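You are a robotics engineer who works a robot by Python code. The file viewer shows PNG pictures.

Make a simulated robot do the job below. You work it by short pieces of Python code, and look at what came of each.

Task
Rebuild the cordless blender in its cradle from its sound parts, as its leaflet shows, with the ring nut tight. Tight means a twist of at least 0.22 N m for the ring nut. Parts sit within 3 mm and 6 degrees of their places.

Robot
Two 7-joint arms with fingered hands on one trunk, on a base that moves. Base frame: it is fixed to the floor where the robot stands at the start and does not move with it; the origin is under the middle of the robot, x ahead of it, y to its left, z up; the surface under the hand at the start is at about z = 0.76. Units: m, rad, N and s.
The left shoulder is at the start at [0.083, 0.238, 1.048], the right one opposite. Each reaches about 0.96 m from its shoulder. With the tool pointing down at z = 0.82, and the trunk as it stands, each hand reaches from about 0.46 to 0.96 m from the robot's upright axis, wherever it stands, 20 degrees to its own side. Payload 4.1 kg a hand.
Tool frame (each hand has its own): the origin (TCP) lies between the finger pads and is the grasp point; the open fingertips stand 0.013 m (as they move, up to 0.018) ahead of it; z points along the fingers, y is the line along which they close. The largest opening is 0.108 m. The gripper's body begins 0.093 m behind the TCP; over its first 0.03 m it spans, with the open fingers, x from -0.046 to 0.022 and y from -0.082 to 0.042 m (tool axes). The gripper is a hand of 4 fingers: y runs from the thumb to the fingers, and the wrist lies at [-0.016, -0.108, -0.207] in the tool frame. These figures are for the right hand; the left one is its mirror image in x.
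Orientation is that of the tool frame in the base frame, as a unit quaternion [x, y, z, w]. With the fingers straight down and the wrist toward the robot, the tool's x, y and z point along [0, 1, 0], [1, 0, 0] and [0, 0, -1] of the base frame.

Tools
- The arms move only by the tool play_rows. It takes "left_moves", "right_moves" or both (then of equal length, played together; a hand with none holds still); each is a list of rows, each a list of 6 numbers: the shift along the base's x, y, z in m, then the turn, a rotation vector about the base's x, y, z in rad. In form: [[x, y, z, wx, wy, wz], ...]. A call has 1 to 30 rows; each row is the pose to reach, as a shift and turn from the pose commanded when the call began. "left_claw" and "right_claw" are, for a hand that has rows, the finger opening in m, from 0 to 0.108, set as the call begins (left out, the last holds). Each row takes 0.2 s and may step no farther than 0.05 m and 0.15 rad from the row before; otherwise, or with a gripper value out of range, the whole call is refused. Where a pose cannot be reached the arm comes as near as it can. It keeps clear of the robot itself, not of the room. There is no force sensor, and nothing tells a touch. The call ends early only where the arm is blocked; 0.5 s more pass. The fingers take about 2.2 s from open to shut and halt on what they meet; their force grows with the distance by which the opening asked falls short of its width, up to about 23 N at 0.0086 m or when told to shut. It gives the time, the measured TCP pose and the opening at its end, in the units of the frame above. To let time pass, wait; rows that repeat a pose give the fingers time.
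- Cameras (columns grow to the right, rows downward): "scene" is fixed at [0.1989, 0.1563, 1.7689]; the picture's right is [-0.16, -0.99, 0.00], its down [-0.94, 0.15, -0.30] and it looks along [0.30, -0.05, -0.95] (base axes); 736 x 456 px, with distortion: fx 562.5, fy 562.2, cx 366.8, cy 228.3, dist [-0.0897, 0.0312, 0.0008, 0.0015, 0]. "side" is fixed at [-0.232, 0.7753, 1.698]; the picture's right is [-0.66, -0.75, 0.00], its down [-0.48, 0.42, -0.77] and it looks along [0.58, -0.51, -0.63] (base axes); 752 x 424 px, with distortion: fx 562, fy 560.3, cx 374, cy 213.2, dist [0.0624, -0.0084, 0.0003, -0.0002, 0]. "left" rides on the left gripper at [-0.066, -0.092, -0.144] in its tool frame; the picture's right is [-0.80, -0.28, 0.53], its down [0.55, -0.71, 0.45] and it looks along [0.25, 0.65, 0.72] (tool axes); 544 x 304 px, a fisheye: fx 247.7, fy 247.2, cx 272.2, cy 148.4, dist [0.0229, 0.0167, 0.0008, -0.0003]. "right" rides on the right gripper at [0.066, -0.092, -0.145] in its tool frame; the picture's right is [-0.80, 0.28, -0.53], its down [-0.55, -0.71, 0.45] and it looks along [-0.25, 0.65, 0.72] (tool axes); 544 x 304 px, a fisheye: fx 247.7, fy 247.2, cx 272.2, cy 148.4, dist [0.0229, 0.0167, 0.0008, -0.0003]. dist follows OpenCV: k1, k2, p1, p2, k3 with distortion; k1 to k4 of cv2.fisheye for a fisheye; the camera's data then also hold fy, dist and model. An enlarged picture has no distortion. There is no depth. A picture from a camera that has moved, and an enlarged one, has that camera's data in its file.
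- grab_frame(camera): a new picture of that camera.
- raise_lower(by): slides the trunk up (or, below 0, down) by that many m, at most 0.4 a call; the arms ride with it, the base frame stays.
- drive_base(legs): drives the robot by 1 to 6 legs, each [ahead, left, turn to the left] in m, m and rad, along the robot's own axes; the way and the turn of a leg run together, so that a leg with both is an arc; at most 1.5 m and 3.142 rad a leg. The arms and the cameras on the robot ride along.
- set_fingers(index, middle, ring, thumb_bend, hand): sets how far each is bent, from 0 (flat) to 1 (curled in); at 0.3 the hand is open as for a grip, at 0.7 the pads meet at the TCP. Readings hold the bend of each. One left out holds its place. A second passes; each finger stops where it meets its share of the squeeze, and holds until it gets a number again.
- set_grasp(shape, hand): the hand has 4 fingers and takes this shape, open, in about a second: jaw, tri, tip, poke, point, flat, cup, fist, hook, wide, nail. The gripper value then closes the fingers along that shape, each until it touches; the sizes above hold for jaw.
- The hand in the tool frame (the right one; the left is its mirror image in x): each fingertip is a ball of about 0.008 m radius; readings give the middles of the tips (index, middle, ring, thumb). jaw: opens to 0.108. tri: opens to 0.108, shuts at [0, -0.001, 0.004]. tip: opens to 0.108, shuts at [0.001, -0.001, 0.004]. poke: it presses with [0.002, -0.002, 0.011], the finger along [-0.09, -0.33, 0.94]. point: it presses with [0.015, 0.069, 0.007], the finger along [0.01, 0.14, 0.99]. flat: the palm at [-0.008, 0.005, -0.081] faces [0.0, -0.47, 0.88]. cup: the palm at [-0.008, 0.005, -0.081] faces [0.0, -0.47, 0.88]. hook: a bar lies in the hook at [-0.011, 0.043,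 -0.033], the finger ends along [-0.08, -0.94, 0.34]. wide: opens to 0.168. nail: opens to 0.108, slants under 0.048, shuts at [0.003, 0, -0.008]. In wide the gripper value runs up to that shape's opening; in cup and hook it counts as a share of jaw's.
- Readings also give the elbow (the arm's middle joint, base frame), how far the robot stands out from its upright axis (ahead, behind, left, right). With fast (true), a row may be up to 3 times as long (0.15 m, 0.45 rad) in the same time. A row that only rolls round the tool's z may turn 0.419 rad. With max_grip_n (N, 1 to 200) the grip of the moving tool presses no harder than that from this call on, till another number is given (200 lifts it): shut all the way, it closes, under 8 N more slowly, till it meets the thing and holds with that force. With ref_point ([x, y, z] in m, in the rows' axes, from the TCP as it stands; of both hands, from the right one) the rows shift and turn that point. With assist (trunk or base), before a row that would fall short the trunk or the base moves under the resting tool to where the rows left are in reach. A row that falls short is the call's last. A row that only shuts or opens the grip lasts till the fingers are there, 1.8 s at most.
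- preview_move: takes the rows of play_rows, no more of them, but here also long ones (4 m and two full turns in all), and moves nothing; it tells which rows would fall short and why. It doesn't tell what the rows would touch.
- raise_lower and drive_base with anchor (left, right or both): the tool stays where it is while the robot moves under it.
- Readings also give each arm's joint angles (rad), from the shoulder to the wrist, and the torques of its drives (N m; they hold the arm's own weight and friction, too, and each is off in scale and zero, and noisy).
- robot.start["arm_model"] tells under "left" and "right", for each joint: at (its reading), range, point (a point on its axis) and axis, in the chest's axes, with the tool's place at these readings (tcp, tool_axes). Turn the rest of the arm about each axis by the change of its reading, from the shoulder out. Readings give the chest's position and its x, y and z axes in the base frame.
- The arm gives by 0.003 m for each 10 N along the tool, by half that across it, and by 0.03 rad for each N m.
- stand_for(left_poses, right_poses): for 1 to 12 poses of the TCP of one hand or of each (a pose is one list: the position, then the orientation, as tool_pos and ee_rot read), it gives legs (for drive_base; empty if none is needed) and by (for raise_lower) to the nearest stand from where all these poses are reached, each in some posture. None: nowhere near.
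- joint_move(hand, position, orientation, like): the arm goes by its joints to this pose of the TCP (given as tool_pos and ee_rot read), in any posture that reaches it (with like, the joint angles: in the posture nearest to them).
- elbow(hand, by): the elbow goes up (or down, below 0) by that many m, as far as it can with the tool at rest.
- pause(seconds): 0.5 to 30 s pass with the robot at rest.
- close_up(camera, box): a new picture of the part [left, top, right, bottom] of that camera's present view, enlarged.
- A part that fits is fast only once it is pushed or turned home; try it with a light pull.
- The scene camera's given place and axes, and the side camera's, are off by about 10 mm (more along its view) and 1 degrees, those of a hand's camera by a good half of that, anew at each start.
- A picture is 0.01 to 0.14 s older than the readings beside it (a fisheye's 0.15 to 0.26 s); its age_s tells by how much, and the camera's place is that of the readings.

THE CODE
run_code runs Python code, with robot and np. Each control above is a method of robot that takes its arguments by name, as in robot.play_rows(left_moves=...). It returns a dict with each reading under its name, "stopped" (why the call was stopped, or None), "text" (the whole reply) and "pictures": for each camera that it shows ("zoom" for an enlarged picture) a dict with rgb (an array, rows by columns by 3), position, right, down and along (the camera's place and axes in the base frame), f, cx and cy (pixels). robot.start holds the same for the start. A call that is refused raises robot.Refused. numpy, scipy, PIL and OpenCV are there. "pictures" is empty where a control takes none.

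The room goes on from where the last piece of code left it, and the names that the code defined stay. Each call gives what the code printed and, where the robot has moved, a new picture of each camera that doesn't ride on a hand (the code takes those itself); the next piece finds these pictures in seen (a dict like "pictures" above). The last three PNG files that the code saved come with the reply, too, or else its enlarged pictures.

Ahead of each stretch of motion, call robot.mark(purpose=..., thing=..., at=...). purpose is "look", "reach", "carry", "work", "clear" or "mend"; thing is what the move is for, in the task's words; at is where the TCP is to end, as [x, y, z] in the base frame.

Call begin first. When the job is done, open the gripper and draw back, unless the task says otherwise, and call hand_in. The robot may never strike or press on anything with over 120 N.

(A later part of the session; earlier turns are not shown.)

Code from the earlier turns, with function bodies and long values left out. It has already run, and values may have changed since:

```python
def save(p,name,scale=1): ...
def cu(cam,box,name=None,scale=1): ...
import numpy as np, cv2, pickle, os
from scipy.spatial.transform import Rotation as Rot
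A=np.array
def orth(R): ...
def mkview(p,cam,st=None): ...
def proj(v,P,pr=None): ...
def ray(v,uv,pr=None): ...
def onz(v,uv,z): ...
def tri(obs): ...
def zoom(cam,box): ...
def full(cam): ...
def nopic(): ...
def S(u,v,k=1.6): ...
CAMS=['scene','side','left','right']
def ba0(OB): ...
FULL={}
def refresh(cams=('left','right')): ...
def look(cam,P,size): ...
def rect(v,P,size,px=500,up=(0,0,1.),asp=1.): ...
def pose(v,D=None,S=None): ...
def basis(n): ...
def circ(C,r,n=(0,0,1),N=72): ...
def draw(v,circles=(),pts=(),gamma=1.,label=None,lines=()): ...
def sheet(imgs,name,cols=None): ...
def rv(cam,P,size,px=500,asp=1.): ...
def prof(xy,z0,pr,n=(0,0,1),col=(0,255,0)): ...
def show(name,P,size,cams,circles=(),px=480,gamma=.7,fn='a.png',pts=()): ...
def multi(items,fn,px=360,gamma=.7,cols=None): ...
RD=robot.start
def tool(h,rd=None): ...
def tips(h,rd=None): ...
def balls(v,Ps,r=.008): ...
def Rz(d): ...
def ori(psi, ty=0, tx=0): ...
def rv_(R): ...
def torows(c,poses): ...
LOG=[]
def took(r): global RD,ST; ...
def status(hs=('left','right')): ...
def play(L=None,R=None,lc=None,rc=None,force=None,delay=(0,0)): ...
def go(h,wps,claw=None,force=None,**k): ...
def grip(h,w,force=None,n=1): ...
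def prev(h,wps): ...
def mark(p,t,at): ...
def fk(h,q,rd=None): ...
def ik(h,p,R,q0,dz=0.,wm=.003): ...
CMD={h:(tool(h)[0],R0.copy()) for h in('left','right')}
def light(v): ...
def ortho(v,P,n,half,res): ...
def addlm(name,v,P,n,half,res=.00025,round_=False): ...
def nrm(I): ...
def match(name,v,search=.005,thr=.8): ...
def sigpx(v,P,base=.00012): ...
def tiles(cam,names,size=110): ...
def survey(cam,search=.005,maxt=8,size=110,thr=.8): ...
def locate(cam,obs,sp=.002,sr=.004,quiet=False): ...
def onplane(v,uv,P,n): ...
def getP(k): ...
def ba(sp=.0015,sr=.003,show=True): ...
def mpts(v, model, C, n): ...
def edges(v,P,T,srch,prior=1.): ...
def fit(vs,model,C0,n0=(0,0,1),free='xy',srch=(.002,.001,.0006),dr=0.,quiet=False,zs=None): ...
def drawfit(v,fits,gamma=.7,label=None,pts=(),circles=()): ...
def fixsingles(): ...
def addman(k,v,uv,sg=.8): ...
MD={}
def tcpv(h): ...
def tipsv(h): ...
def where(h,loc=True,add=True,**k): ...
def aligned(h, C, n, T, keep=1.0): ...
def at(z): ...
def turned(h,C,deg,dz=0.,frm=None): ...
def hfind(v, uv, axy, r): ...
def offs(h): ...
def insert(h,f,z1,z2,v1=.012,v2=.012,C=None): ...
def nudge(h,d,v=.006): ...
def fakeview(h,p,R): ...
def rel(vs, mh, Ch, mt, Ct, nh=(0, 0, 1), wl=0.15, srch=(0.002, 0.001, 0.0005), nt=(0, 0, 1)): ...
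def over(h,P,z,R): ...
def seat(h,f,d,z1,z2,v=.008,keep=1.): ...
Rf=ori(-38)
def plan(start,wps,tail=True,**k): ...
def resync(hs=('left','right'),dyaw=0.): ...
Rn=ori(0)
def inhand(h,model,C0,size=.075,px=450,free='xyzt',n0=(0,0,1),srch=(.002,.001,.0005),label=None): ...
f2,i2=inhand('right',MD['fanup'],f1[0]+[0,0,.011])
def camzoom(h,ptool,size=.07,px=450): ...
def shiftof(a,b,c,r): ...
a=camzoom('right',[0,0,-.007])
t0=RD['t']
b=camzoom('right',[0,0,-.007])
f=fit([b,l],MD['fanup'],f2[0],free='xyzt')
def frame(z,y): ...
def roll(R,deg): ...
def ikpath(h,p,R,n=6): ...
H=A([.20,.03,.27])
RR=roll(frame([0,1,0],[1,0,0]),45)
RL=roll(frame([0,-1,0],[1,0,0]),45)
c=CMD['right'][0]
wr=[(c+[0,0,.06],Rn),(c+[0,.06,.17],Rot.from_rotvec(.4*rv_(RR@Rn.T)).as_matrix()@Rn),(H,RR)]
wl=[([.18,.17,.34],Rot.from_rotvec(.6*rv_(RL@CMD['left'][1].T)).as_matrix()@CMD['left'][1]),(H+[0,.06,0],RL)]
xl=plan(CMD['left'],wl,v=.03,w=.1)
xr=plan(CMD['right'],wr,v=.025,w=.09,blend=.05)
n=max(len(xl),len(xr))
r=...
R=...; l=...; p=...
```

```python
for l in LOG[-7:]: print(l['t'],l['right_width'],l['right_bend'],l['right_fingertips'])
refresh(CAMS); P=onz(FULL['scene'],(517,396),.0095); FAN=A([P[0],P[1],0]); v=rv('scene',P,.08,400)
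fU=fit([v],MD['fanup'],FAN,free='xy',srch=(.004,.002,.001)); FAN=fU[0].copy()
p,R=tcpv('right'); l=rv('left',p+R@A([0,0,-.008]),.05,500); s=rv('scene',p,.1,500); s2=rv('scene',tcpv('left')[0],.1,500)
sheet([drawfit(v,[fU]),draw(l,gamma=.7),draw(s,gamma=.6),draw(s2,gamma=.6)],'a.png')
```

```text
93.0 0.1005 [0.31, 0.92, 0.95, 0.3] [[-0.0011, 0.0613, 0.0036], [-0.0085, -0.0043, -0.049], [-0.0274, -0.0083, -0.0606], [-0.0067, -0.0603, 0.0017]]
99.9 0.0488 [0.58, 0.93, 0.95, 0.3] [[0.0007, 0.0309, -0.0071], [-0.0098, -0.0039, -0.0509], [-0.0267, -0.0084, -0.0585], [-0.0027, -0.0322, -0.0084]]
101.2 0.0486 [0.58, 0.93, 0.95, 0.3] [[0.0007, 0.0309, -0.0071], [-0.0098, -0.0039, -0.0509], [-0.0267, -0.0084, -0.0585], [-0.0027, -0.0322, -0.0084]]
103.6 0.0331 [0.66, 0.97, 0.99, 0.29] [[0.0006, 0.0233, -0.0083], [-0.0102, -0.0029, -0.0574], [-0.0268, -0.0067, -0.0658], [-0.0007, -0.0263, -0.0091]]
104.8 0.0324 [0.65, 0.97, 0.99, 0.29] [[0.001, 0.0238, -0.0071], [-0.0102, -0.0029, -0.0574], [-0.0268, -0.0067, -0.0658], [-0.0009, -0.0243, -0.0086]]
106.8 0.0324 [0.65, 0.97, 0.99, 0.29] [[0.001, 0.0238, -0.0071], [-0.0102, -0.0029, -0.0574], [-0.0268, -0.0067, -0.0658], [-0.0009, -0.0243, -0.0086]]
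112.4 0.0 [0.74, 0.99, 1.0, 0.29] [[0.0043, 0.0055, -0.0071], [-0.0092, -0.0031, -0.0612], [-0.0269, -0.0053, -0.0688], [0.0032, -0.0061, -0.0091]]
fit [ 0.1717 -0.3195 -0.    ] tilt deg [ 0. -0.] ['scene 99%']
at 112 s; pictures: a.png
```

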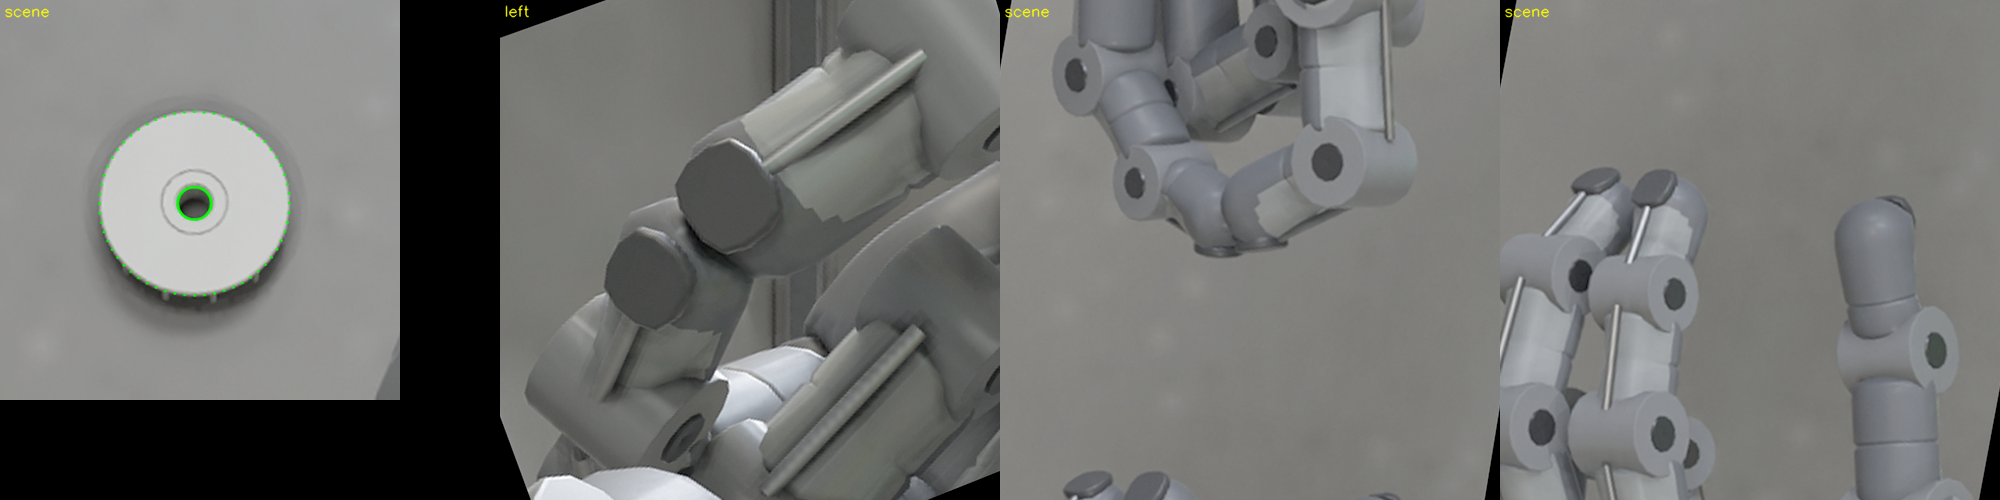

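```python
HL=A([.17,-.08,.20])
print(ikpath('left',HL,RL)[1], proj(fakeview('left',HL,RL),FAN+[0,0,.01]), ikpath('right',FAN+[0,0,.01],Rn)[1])
for r in (0,20,45):
    Rx=roll(frame([0,-1,0],[1,0,0]),r); print(r,proj(fakeview('left',HL,Rx),FAN+[0,0,.01]),ikpath('left',HL,Rx)[1],fk('left',ikpath('left',HL,Rx)[0])[2][5])
for r in (-20,-45,-90):
    Rx=roll(frame([0,-1,0],[1,0,0]),r); print(r,proj(fakeview('left',HL,Rx),FAN+[0,0,.01]),ikpath('left',HL,Rx)[1],fk('left',ikpath('left',HL,Rx)[0])[2][5])
nopic()
```

```text
(np.float64(1.3559129893622008e-06), np.float64(0.5964850936625027)) [309.5795 351.147 ] (np.float64(3.9168628580272226e-05), np.float64(0.3798356815903601))
0 [258.4675 285.6619] (np.float64(3.9672101575292425e-06), np.float64(0.49566890558382176)) [0.0617 0.1269 0.1838]
20 [273.7746 318.4876] (np.float64(5.540910339631562e-07), np.float64(0.6472701291037253)) [0.0738 0.1269 0.1478]
45 [309.5795 351.147 ] (np.float64(1.3559129893622008e-06), np.float64(0.5964850936625027)) [0.1049 0.1269 0.112 ]
-20 [254.4239 251.0867] (np.float64(3.182979351379609e-06), np.float64(0.5050512411086152)) [0.0627 0.1269 0.2218]
-45 [263.381 209.582] (np.float64(3.6638474810150977e-06), np.float64(0.4997850996981461)) [0.082  0.1269 0.2651]
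-90 [311.1124 151.4968] (np.float64(1.1390658003301605e-05), np.float64(0.4451751810370591)) [0.1538 0.1269 0.3082]
at 112 s; pictures: n.png
```

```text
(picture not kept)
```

```python
HL=A([.17,-.12,.13]); RL=roll(frame([0,-1,0],[1,0,0]),-90)
print(proj(fakeview('left',HL,RL),FAN+[0,0,.01]),ikpath('left',HL,RL,10)[1])
wr=[([FAN[0],FAN[1]+.03,.12],Rn),([FAN[0],FAN[1]+.0008,.08],Rn),([FAN[0],FAN[1]+.0008,.03],Rn)]
xr=plan(CMD['right'],wr); xl=[CMD['left']]*5+plan(CMD['left'],[(HL,RL)],w=.13); n=max(len(xl),len(xr)); print(len(xl),len(xr))
r=robot.preview_move(left_moves=torows(CMD['left'],xl+[xl[-1]]*(n-len(xl))),right_moves=torows(CMD['right'],xr+[xr[-1]]*(n-len(xr)))); print(r['text'])
if 'every row' in r['text']:
    mark('mend','fan',wr[-1][0]); play(L=xl,R=xr,rc=.047); status(); refresh()
    T=tipsv('right')[[0,3]]
    vs=[rv(c,[FAN[0],FAN[1],.02],.1,520) for c in('right','left')]
    f=fit(vs[:1],MD['fanup'],FAN,free='xyz',srch=(.004,.002,.001,.0005)); where('right',loc=False)
    sheet([drawfit(v,[f],circles=balls(v,T),gamma=.6) for v in vs if v is not None],'a.png')
```

```text
[317.0878 171.4492] (np.float64(1.0054419831572868e-05), np.float64(0.4320168850682436))
26 20
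every row is in reach
left fingertips at the last pose, as now bent (base frame): [[0.179, -0.125, 0.094], [0.161, -0.125, 0.094], [0.143, -0.061, 0.137], [0.166, -0.124, 0.165]]
right fingertips at the last pose, as now bent (base frame): [[0.179, -0.314, 0.037], [0.17, -0.327, 0.091], [0.168, -0.345, 0.099], [0.167, -0.315, 0.039]]
left pos [ 0.1693 -0.1217  0.1292] err mm [-0.7 -1.7 -0.8] rot err deg [0. 0. 0.] w 0.0549 q [ 0.55  0.09 -0.87  1.42  1.05 -0.92  2.39]
right pos [ 0.1732 -0.3178  0.0289] err mm [ 1.5  0.9 -1.1] rot err deg [-0.16  0.16  0.  ] w 0.0464 q [ 0.8   1.19 -1.5   1.52 -2.69  0.44 -1.8 ]
fit [ 0.1704 -0.3197 -0.0001] tilt deg [-0. -0.] ['right 80%'] 
right vis [ 0.1714 -0.3187  0.0286] vis-cmd [-0.3  0.  -1.4] [-0.13  0.08 -0.13] read-cmd [ 1.5  0.9 -1.1] [-0.16  0.16  0.  ] w 0.0464
at 118 s; pictures: scene, side, a.png
```

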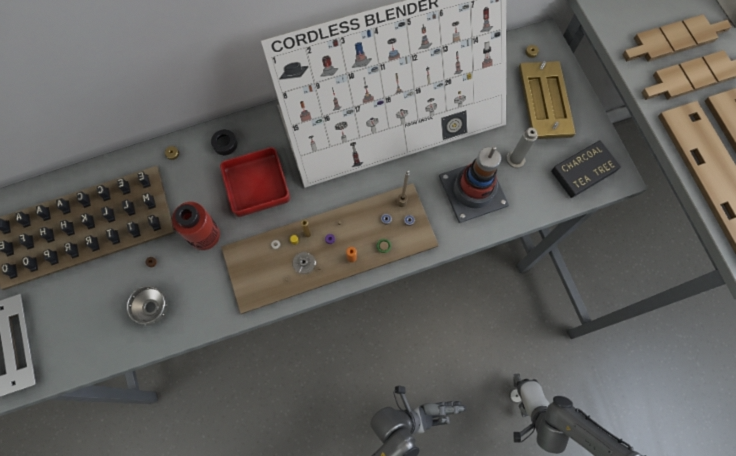

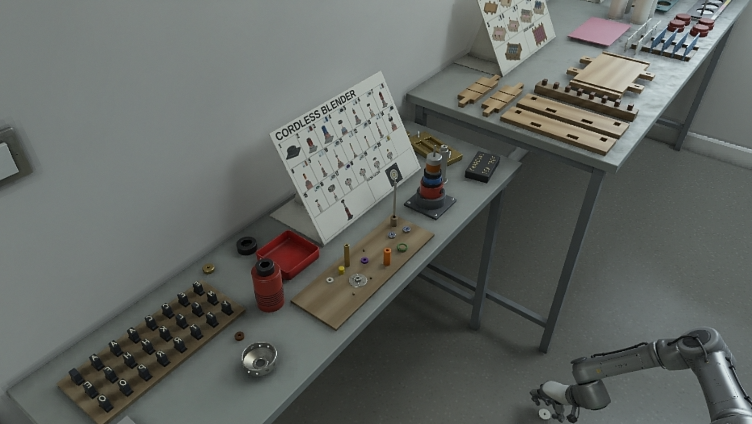

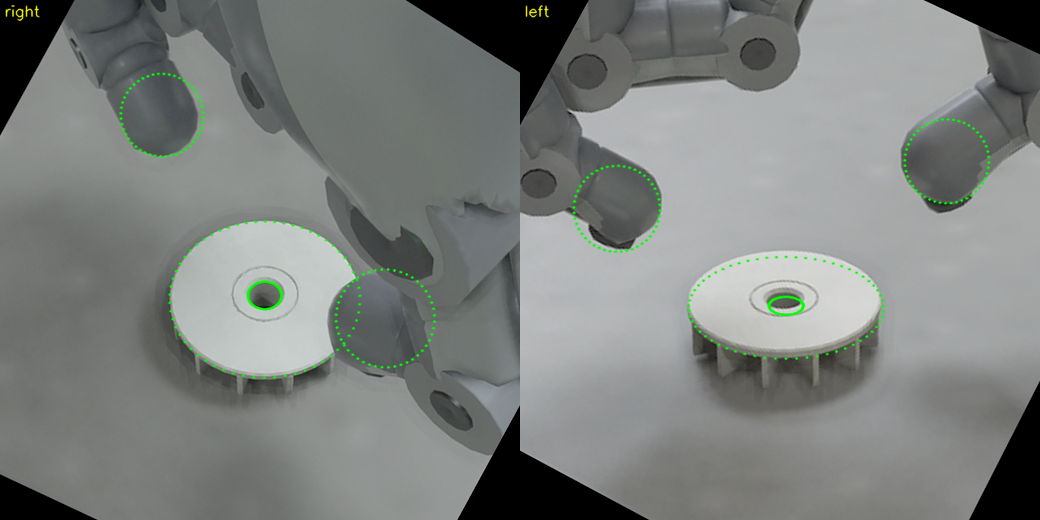

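```python
G=A([f[0][0]+.0005,f[0][1]-.0012,.0003])-offs('right'); mark('mend','fan',G)
go('right',[(G+[0,0,.02],Rn),(G,Rn)],v=.01,blend=.005)
def two(lab):
    b=camzoom('right',[0,0,-.007],px=400); refresh(['left']); p,R=tcpv('right'); l=rv('left',p+[0,0,.005],.075,400)
    print(lab,RD['t'],RD['right_width'],RD['right_bend'],RD['right_fingertips'][0],RD['right_fingertips'][3]); return [draw(b,gamma=.7,label=lab),draw(l,gamma=.7,label=lab)]
im=two('open')
grip('right',0,force=5,n=7); im+=two('shut')
go('right',[(G+[0,0,.012],Rn)],v=.006); im+=two('lift')
sheet(im[0::2]+im[1::2],'a.png',3)
```

```text
open 119.3 0.0464 [0.58, 0.93, 0.95, 0.26] [-0.0001, 0.0312, -0.006] [-0.0021, -0.0323, -0.0091]
shut 121.4 0.0336 [0.64, 0.99, 1.0, 0.3] [0.0005, 0.0255, -0.0076] [-0.0001, -0.024, -0.0091]
lift 122.6 0.0292 [0.67, 0.99, 1.0, 0.29] [0.0019, 0.0219, -0.0076] [0.0003, -0.0229, -0.0082]
at 123 s; pictures: scene, side, a.png
```

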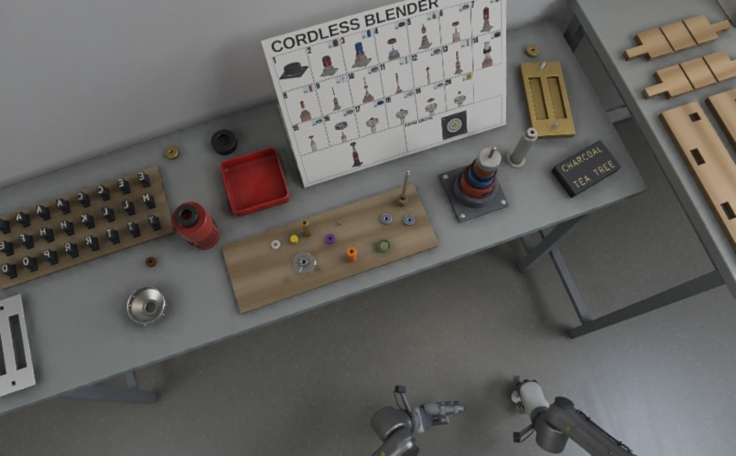

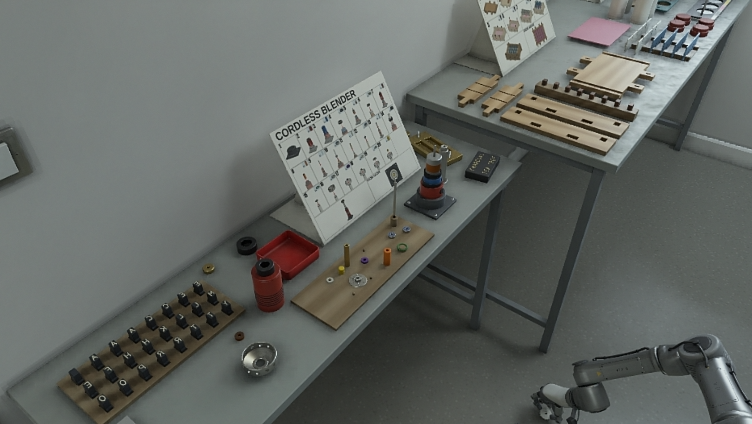

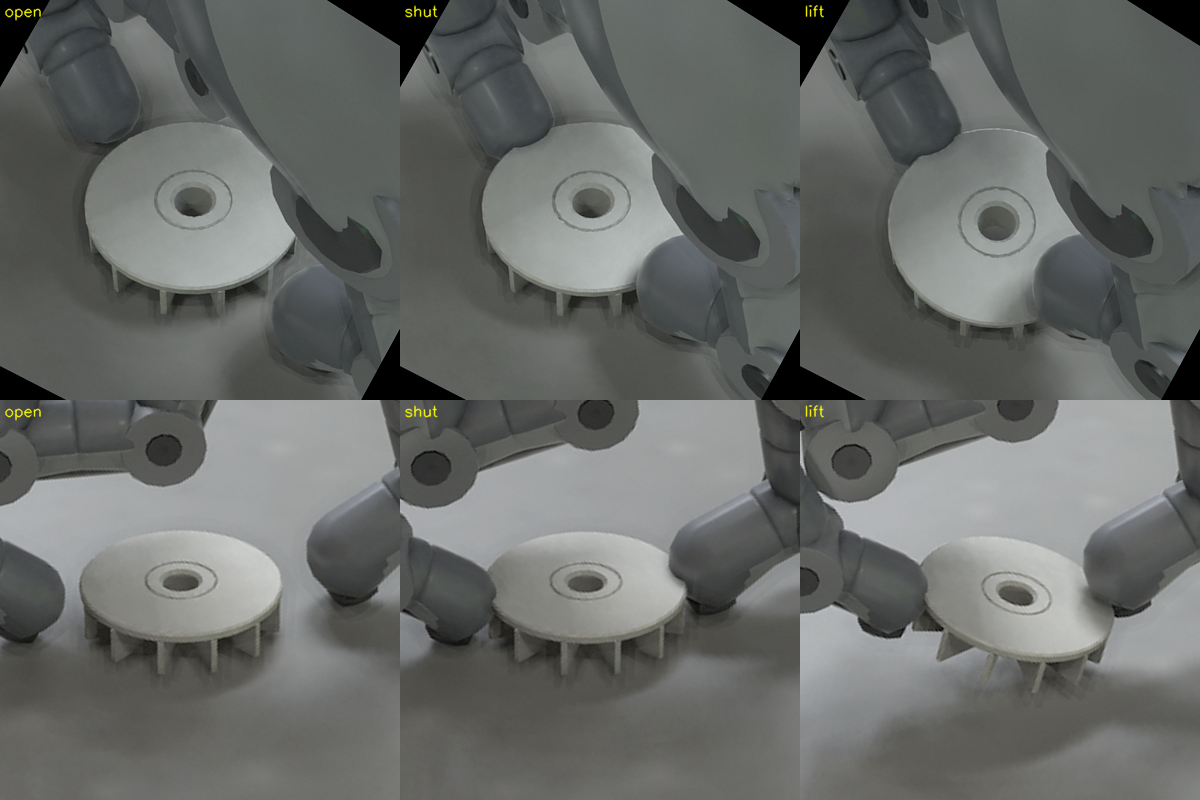

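```python
a=camzoom('right',[0,0,-.007],px=400)
go('right',[(G+[0,0,.016],Rn)],v=.001); im=im[4:]+two('+1s'); b=camzoom('right',[0,0,-.007],px=400); print(shiftof(a,b,(196,222),36))
sheet(im,'a.png',4)
```

```text
+1s 123.7 0.0292 [0.67, 0.99, 1.0, 0.28] [0.0019, 0.0219, -0.0076] [0.0003, -0.0229, -0.0082]
(array([0.13, 0.68]), 0.99)
at 124 s; pictures: scene, side, a.png
```

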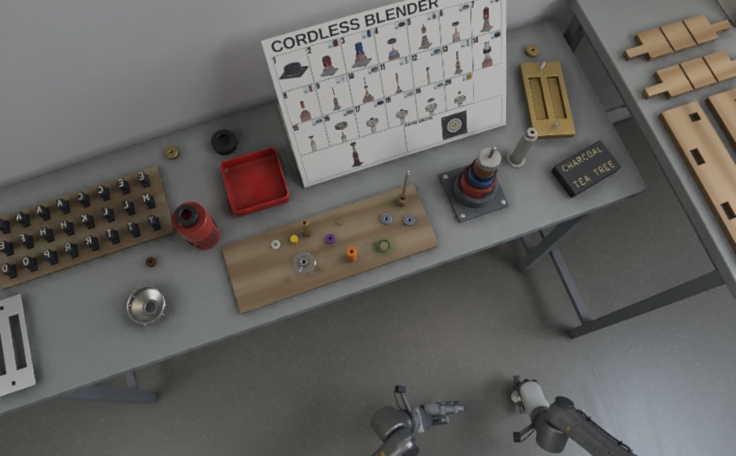

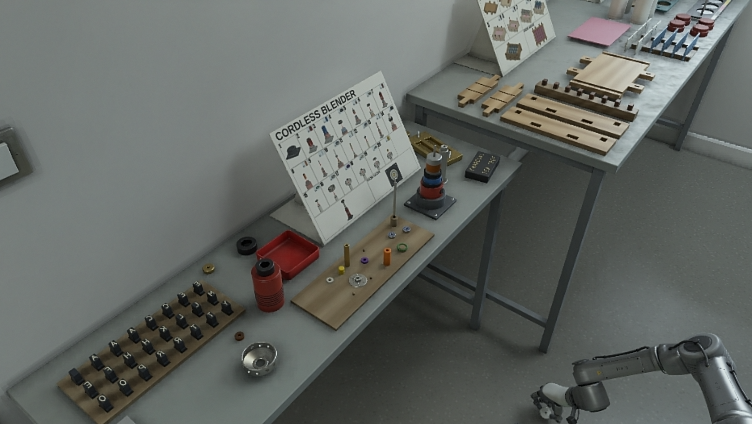

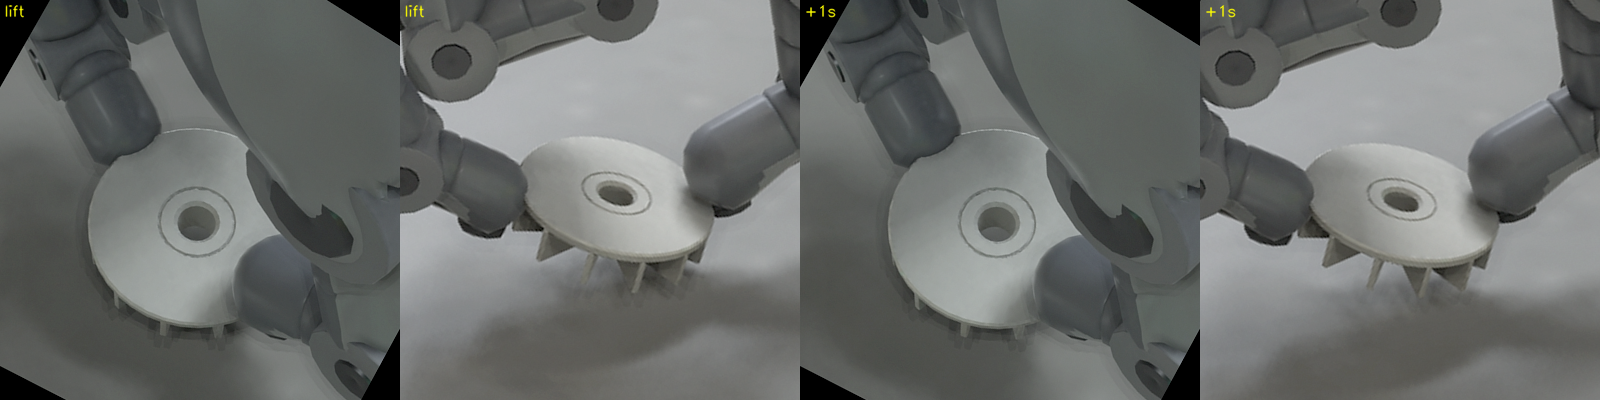

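```python
RR=frame([0,1,0],[1,0,0]); H=A([.17,-.185,.13]); c0=CMD['right'][0].copy(); mark('mend','fan',H)
def Rat(t): return Rot.from_rotvec(t*rv_(RR@Rn.T)).as_matrix()@Rn
im=[]
for t,P in ((.3,c0+[0,.015,.04]),(.65,c0+[0,.06,.085]),(1.,H)):
    go('right',[(P,Rat(t))],v=.02,w=.1); b=camzoom('right',[0,0,-.007],px=400); s=shiftof(a,b,(196,222),36); print(t,RD['t'],RD['right_width'],s); im.append(draw(b,gamma=.7))
    if RD['right_width']<.027 or np.abs(s[0]).max()>10: break
refresh(); p,R=tcpv('right'); l=rv('left',p,.075,400); im.append(draw(l,gamma=.7)); sheet(im,'a.png')
```

```text
0.3 125.6 0.0277 (array([-2.66,  4.54]), 0.89)
0.65 127.5 0.0276 (array([-2.82,  4.86]), 0.9)
1.0 129.7 0.0276 (array([-4.25,  5.64]), 0.9)
at 130 s; pictures: scene, side, a.png
```

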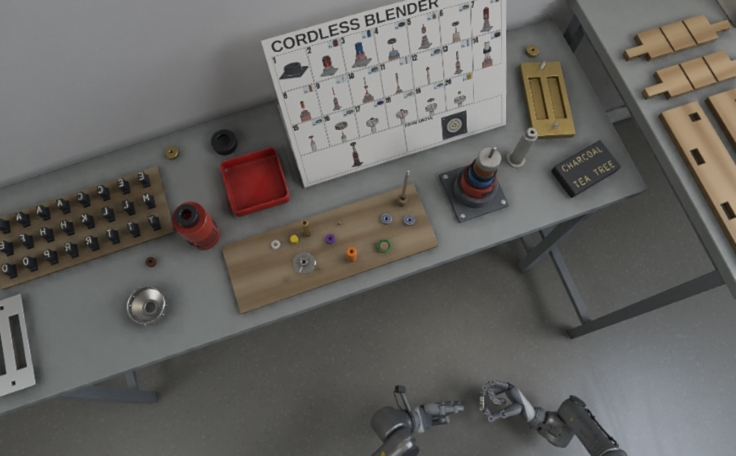

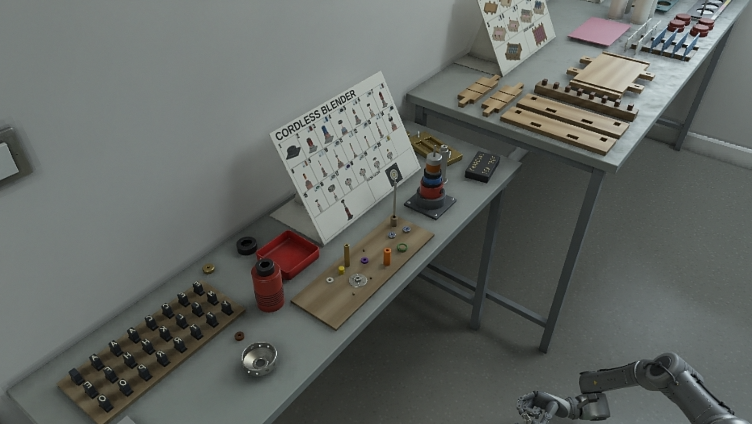

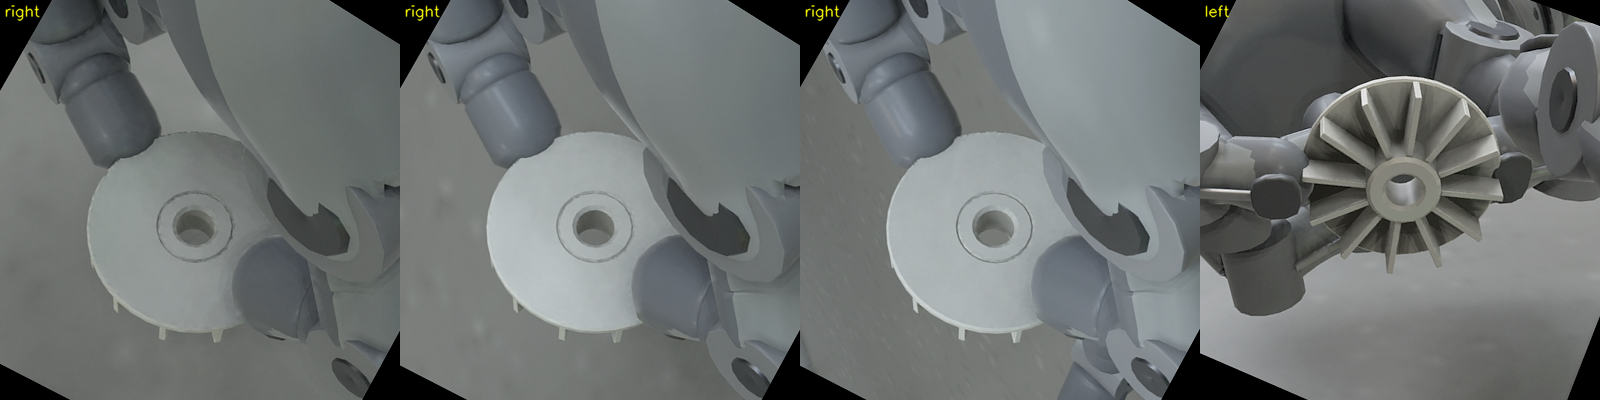

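```python
refresh(CAMS); p,R=tcpv('right'); pl,Rl=tcpv('left')
n0=A([.34,.94,0]); C0=p+R@A([.001,-.002,-.005])
vr=rv('right',C0,.06,520); vl=rv('left',C0,.06,520); vsn=rv('scene',C0+[0,.03,0],.13,520)
mback=[('c',19,.3,'all'),('c',3.35,.7,'all'),('c',6.8,0,'all')]; mfront=[('c',7,9.3,'all'),('c',3.35,9.3,'all'),('c',19,1.2,'all')]
fr=fit([vr],mback,C0,n0,free='xyzt',srch=(.003,.002,.001,.0005)); print(fr[1])
fl=fit([vl],mfront,fr[0],fr[1],free='xyz',srch=(.003,.002,.001)); fl=fit([vl],mfront,fl[0],fl[1],free='xyzt',srch=(.001,.0005)); print(fl[1])
sheet([drawfit(vr,[fr]),drawfit(vl,[fl]),drawfit(vsn,[(fl[0],fl[1],[('c',19,0,'all'),('c',19,10,'all')])],circles=balls(vsn,tipsv('left')[[0,1,3]]))],'a.png')
```

```text
fit [ 0.1689 -0.187   0.1314] tilt deg [13.97 55.09] ['right 79%'] 
[ 0.2438  0.9615 -0.1264]
fit [ 0.1686 -0.1895  0.1334] tilt deg [13.97 55.09] ['left 73%'] 
fit [ 0.168  -0.1913  0.1325] tilt deg [14.01 55.17] ['left 80%'] 
[ 0.2445  0.9628 -0.1148]
at 130 s; pictures: a.png
```

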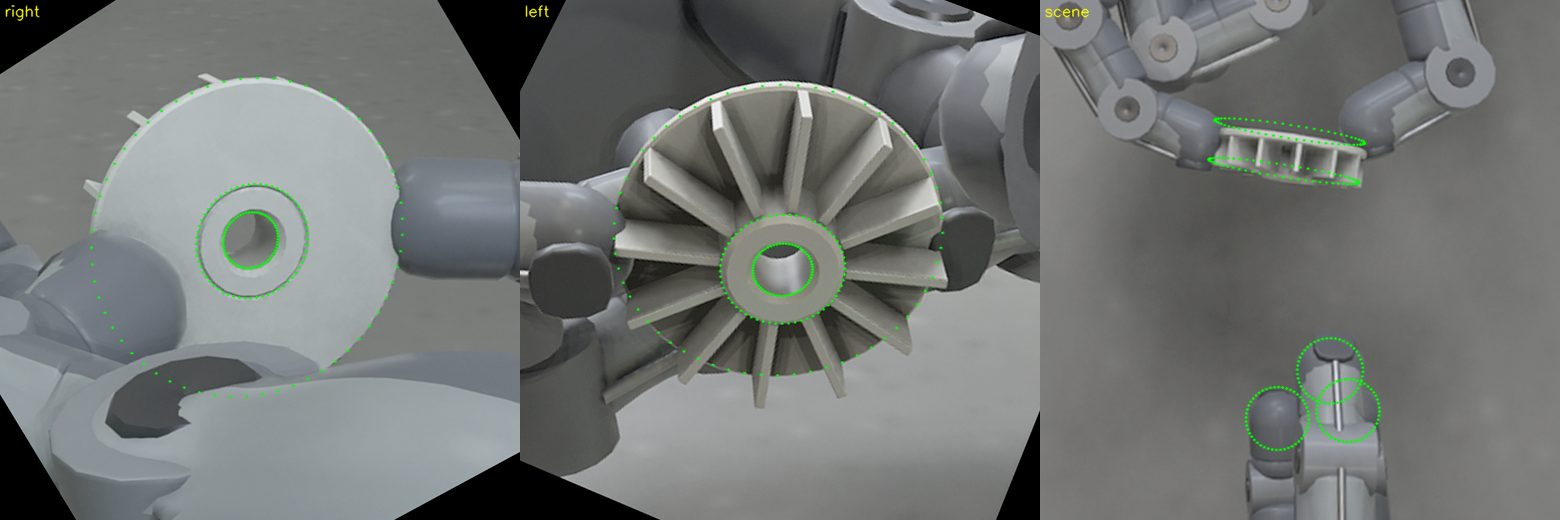

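```python
nF=A([.244,.963,-.12]); nF/=np.linalg.norm(nF); CF=A([.1686,-.1895,.1334])
RLg=frame(-nF,[0,0,-1]); tp=CF+.0045*nF-RLg@A([.0005,-.0028,.005]); G=tp-offs('left')
w=[(G+.03*nF,RLg),(G,RLg)]; x=plan(CMD['left'],w,v=.012,w=.08,blend=.015)
r=robot.preview_move(left_moves=torows(CMD['left'],x)); print(r['text'])
if 'every row' in r['text']:
    mark('mend','fan',G); play(L=x); status(); refresh(CAMS)
    b=camzoom('right',[0,0,-.007],px=400); print(shiftof(a,b,(196,222),36))
    vl=rv('left',CF,.08,520); vsn=rv('scene',CF,.09,520); vr=rv('right',CF,.08,520)
    fl=fit([vl],mfront,CF,nF,free='xyzt',srch=(.002,.001,.0005)); p,R=tcpv('left'); print('in left tool',R.T@(fl[0]-p),R.T@fl[1])
    sheet([drawfit(vl,[fl]),draw(vsn,gamma=.7),draw(vr,gamma=.7)],'a.png')
```

```text
every row is in reach
left fingertips at the last pose, as now bent (base frame): [[0.18, -0.19, 0.096], [0.162, -0.186, 0.096], [0.161, -0.115, 0.131], [0.169, -0.178, 0.166]]
left pos [ 0.1723 -0.1808  0.1296] err mm [-0.6 -1.6 -1.5] rot err deg [ 0.09 -0.13  0.15] w 0.0549 q [ 0.82 -0.04 -0.92  0.93  1.64 -0.91  1.84]
right pos [ 0.1723 -0.1838  0.1299] err mm [ 2.3  1.2 -0.1] rot err deg [0.11 0.   0.11] w 0.0276 q [ 0.74  0.92 -1.74  0.9  -2.27 -1.23 -1.1 ]
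(array([-4.46,  5.66]), 0.9)
fit [ 0.1679 -0.1925  0.1323] tilt deg [14.2 55.2] ['left 83%'] 
in left tool [ 0.0012 -0.0018  0.0139] [-0.0046 -0.016  -0.9999]
at 132 s; pictures: scene, side, a.png
```

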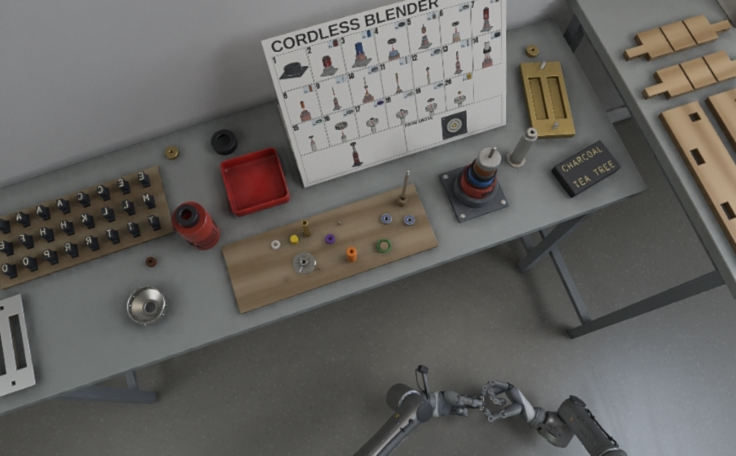

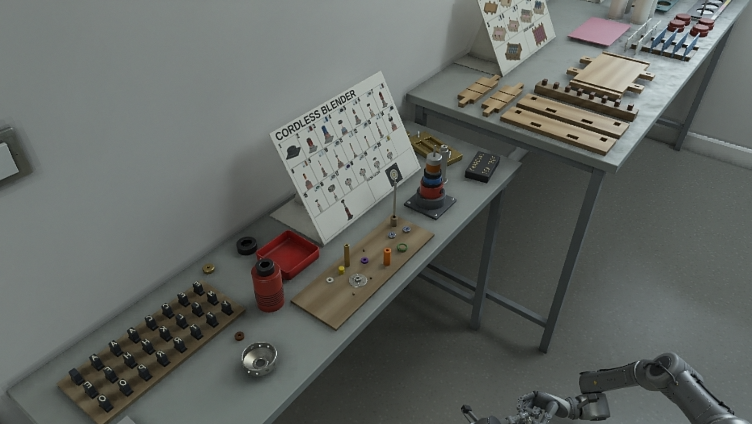

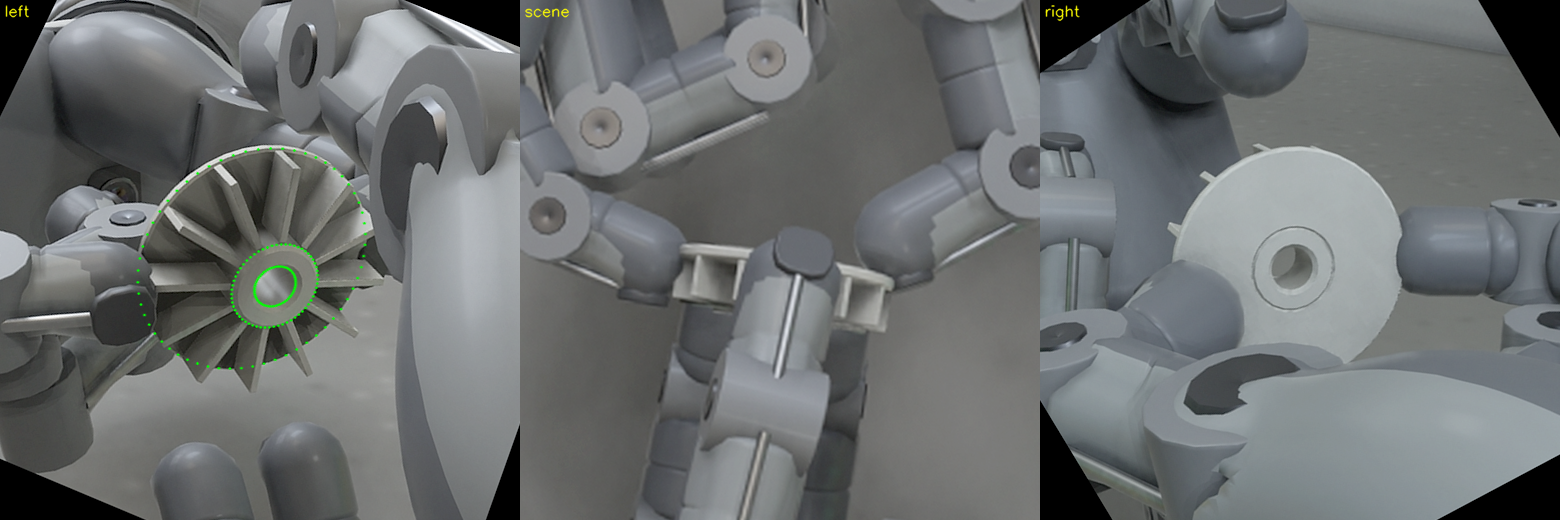

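```python
Tb,e=tri([(vr,(219,47)),(vsn,(271,274))]); Fc,e2=tri([(vr,(253,268)),(vsn,(266,262))]); print(Tb,e,Fc,e2); print('thumb h',(Tb-Fc)@nF, 'radial',(Tb-Fc)-((Tb-Fc)@nF)*nF)
print(tipsv('left')[[0,1,3]], (tipsv('left')[[0,1,3]]-CF)@nF); nopic()
```

```text
[ 0.1674 -0.1803  0.1648] [6.461974136729644e-05, 6.461974136727668e-05] [ 0.1675 -0.1892  0.1321] [3.9425521964465386e-05, 3.942552196437352e-05]
thumb h 0.004664664399974693 radial [-0.0013  0.0045  0.0332]
[[ 0.1793 -0.1898  0.0944]
 [ 0.1617 -0.1856  0.0945]
 [ 0.1688 -0.1772  0.1651]] [0.007  0.0067 0.0081]
at 132 s; pictures: n.png
```

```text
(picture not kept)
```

```python
mark('mend','fan',CMD['left'][0])
grip('left',0,force=5,n=8); print(RD['left_width'],RD['left_fingertips'],RD['right_width']); refresh()
vl=rv('left',CF,.08,520); vsn=rv('scene',CF,.09,520); vr=rv('right',CF,.08,520)
sheet([draw(vl,gamma=.7),draw(vsn,gamma=.7),draw(vr,gamma=.7)],'a.png')
```

```text
0.0313 [[-0.0095, 0.0214, 0.004], [0.01, 0.0225, 0.0046], [0.0269, -0.0056, -0.0686], [0.0013, -0.0261, 0.0027]] 0.0275
at 135 s; pictures: scene, side, a.png
```

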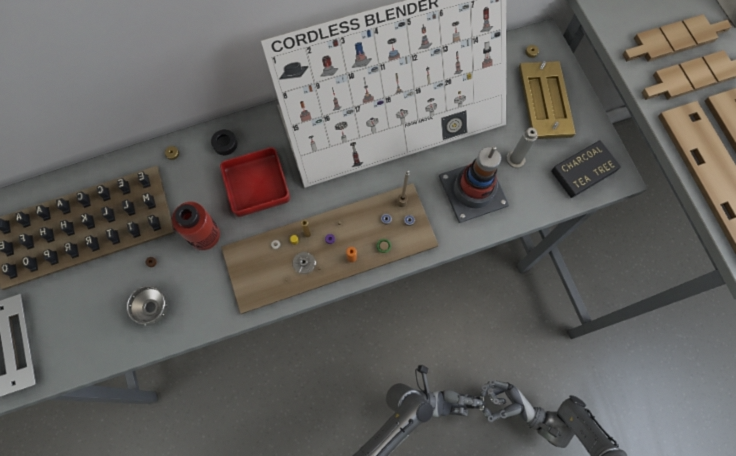

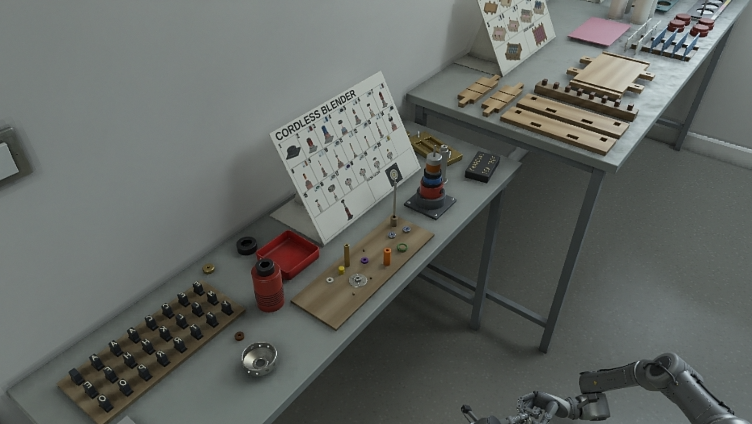

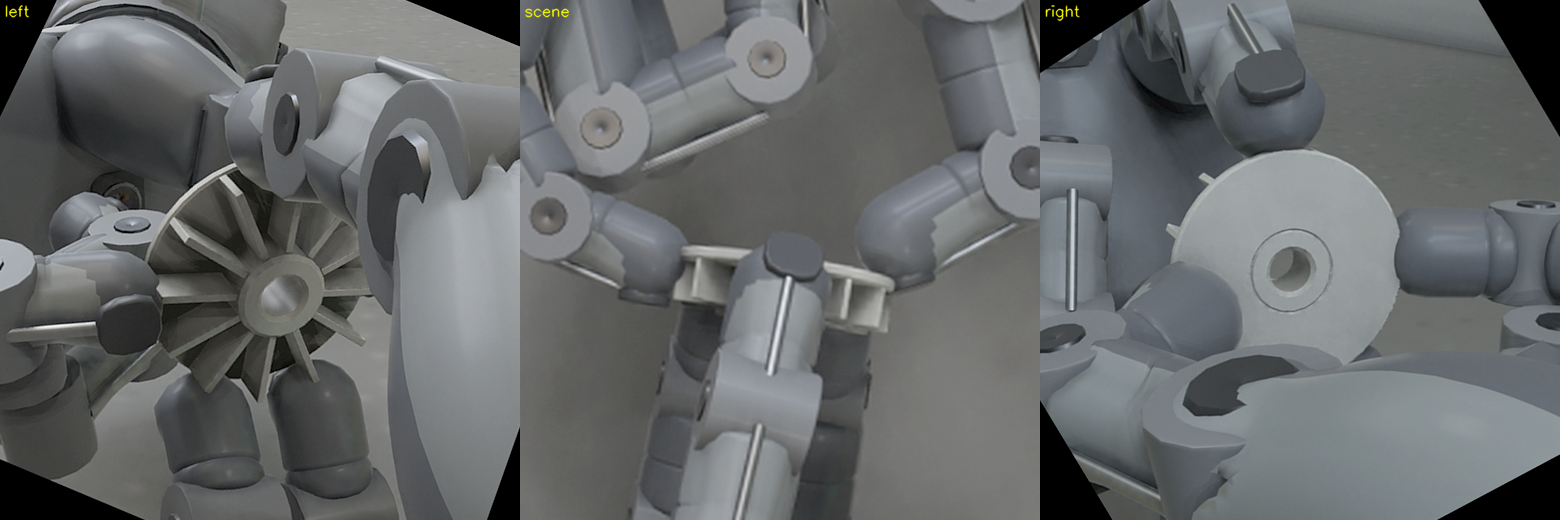

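```python
a0=camzoom('left',[0,0,.005],px=450)
mark('mend','fan',CMD['right'][0]+[0,-.05,0])
grip('right',.046,n=3); print(RD['left_width'],RD['right_width'])
go('right',[(CMD['right'][0]+[0,-.05,0],RR)],v=.015); print(RD['left_width'],RD['left_fingertips'])
a=camzoom('left',[0,0,.005],px=450); refresh(); vsn=rv('scene',CF,.07,450); vr=rv('right',CF,.07,450)
fl=fit([a],mfront,CF,nF,free='xyzt',srch=(.002,.001,.0005)); p,R=tcpv('left'); print('in left tool',R.T@(fl[0]-p),R.T@fl[1])
sheet([draw(a0,gamma=.7),drawfit(a,[fl]),draw(vsn,gamma=.7),draw(vr,gamma=.7)],'a.png')
```

```text
0.0317 0.0459
0.0313 [[-0.0089, 0.0226, 0.0047], [0.0107, 0.0225, 0.0049], [0.0269, -0.0056, -0.0686], [0.0022, -0.0248, 0.0028]]
fit [ 0.1677 -0.1909  0.1306] tilt deg [13.96 55.25] ['left 85%'] 
in left tool [ 0.0015 -0.0005  0.0123] [-0.0005 -0.0136 -0.9999]
at 138 s; pictures: scene, side, a.png
```

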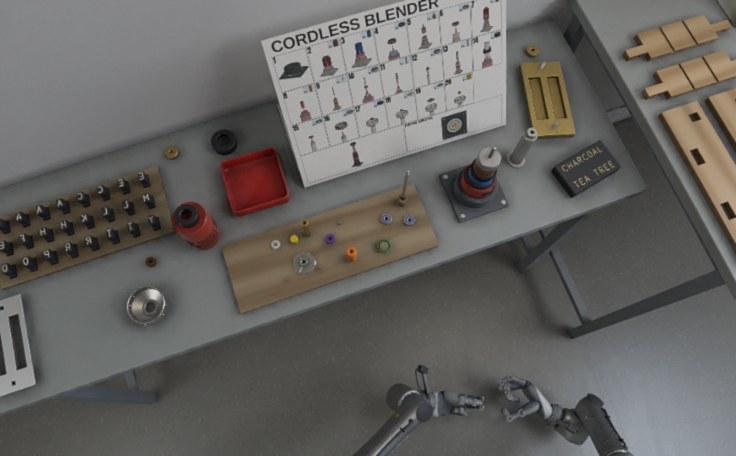

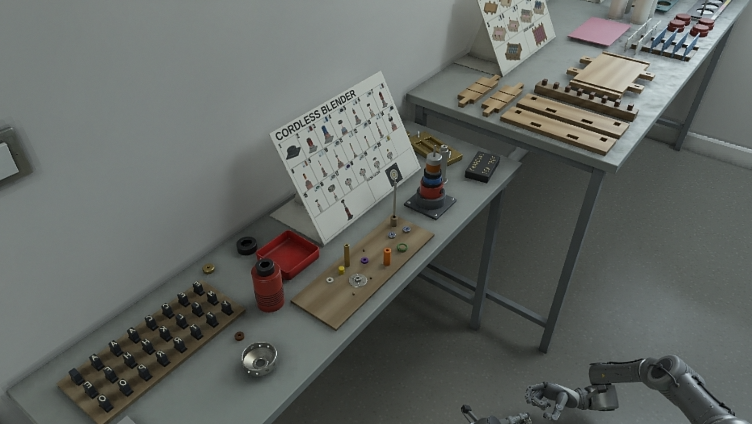

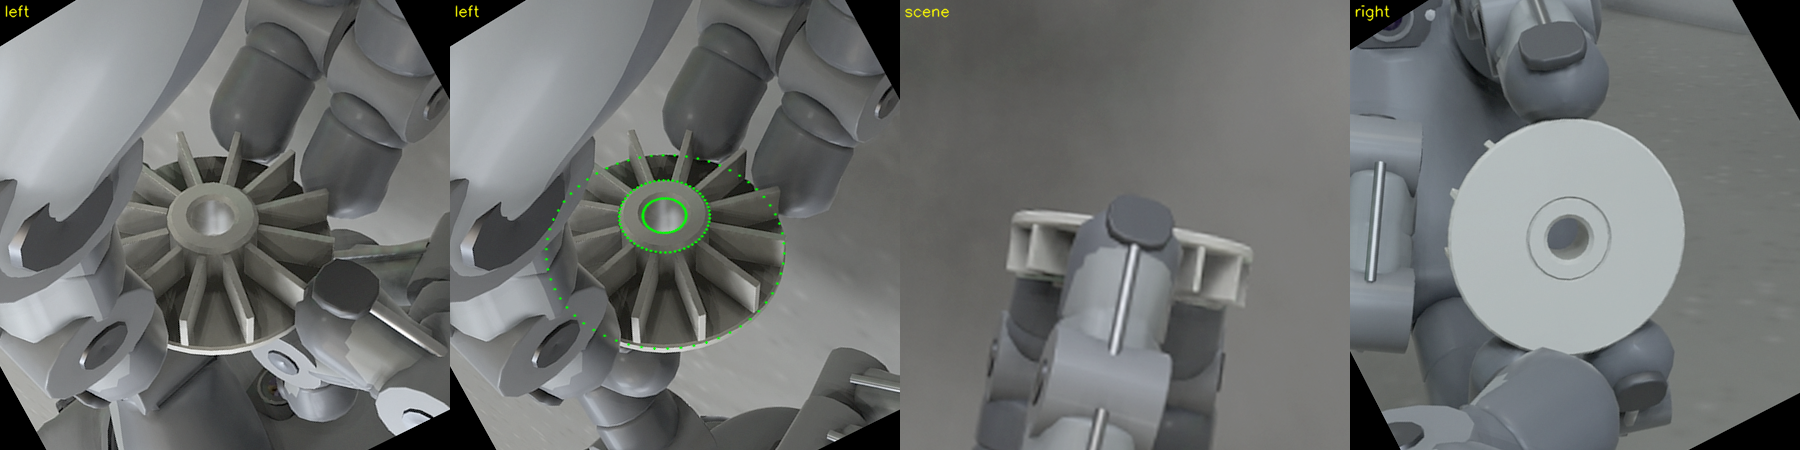

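```python
wl=[([.16,-.03,.22],Rot.from_rotvec(.5*rv_(Rf@CMD['left'][1].T)).as_matrix()@CMD['left'][1]),([.17,.07,.385],Rf)]
wr=[([.19,-.26,.22],Rot.from_rotvec(.5*rv_(ori(10)@RR.T)).as_matrix()@RR),([.20,-.23,.36],ori(10))]
xl=plan(CMD['left'],wl,v=.025,w=.11,blend=.08); xr=plan(CMD['right'],wr,v=.025,w=.1,blend=.08); n=max(len(xl),len(xr)); print(len(xl),len(xr))
r=robot.preview_move(left_moves=torows(CMD['left'],xl+[xl[-1]]*(n-len(xl))),right_moves=torows(CMD['right'],xr+[xr[-1]]*(n-len(xr)))); print(r['text'])
if 'every row' in r['text']:
    mark('mend','fan',wl[-1][0]); play(L=xl,R=xr); status()
    b=camzoom('left',[0,0,.005],px=450); print(shiftof(a,b,(215,216),48),RD['left_elbow'],RD['right_elbow']); sheet([draw(a),draw(b)],'a.png')
```

```text
25 19
right hand would fall short: row 15, 16, 17, 18, 19, 20, 21, 22, 23, 24, 25 (row 15: joint 3, 5 at its end (1 is at the shoulder); short by 0.019 m and 0.105 rad; another posture of the arm reaches the last pose; with assist the robot looks for a place from which the rows are in reach)
left fingertips at the last pose, as now bent (base frame): [[0.182, 0.049, 0.38], [0.194, 0.063, 0.38], [0.183, 0.094, 0.453], [0.151, 0.086, 0.381]]
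right fingertips at the last pose, as now bent (base frame): [[0.232, -0.224, 0.368], [0.199, -0.239, 0.411], [0.199, -0.257, 0.42], [0.171, -0.237, 0.369]]
at 138 s; pictures: scene, side
```

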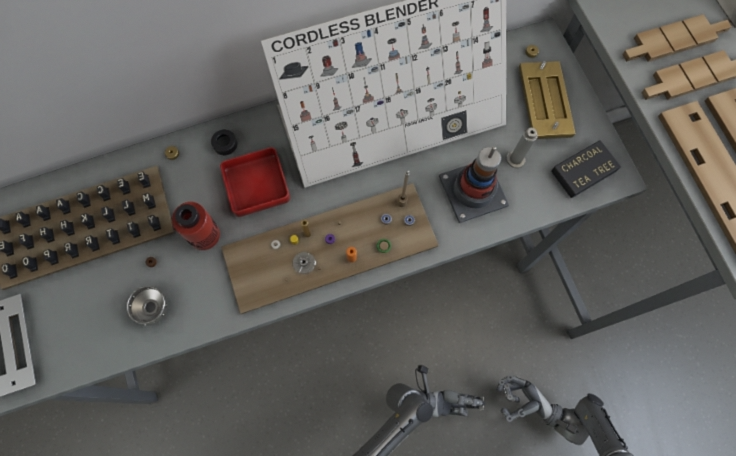

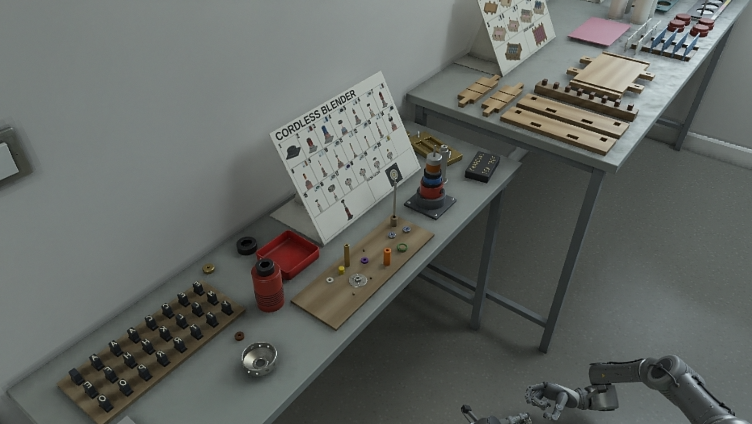

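```python
mark('mend','fan',wl[-1][0]); play(L=xl)
b=camzoom('left',[0,0,.005],px=450); print(shiftof(a,b,(215,216),48))
def jmove(h,P,R,like):
    took(robot.joint_move(hand=h,position=[float(x) for x in P],orientation=[float(x) for x in Rot.from_matrix(R).as_quat()],like=[float(x) for x in like])); CMD[h]=(A(P,float),R)
mark('mend','fan',[.20,-.23,.36])
jmove('right',[.20,-.23,.36],ori(10),[1.3,1.5,-1.49,1.94,-1.96,.72,-2.36]); status()
b2=camzoom('left',[0,0,.005],px=450); print(shiftof(a,b2,(215,216),48),RD['left_elbow'],RD['right_elbow']); sheet([draw(a),draw(b2)],'a.png')
```

```text
(array([3.54, 2.15]), 0.48)
left pos [0.1718 0.069  0.3845] err mm [ 1.8 -1.  -0.5] rot err deg [-0.16 -0.2  -0.3 ] w 0.0315 q [ 1.32  0.75 -1.29  2.22  0.85 -1.25  1.17]
right pos [ 0.2009 -0.231   0.3606] err mm [ 0.9 -1.   0.6] rot err deg [-0.01  0.16 -0.18] w 0.0458 q [ 1.32  1.53 -1.43  1.93 -1.87  0.78 -2.44]
(array([2.82, 0.66]), 0.5) [0.0604, 0.4885, 0.5677] [-0.1358, -0.4794, 0.6748]
at 147 s; pictures: scene, side, a.png
```

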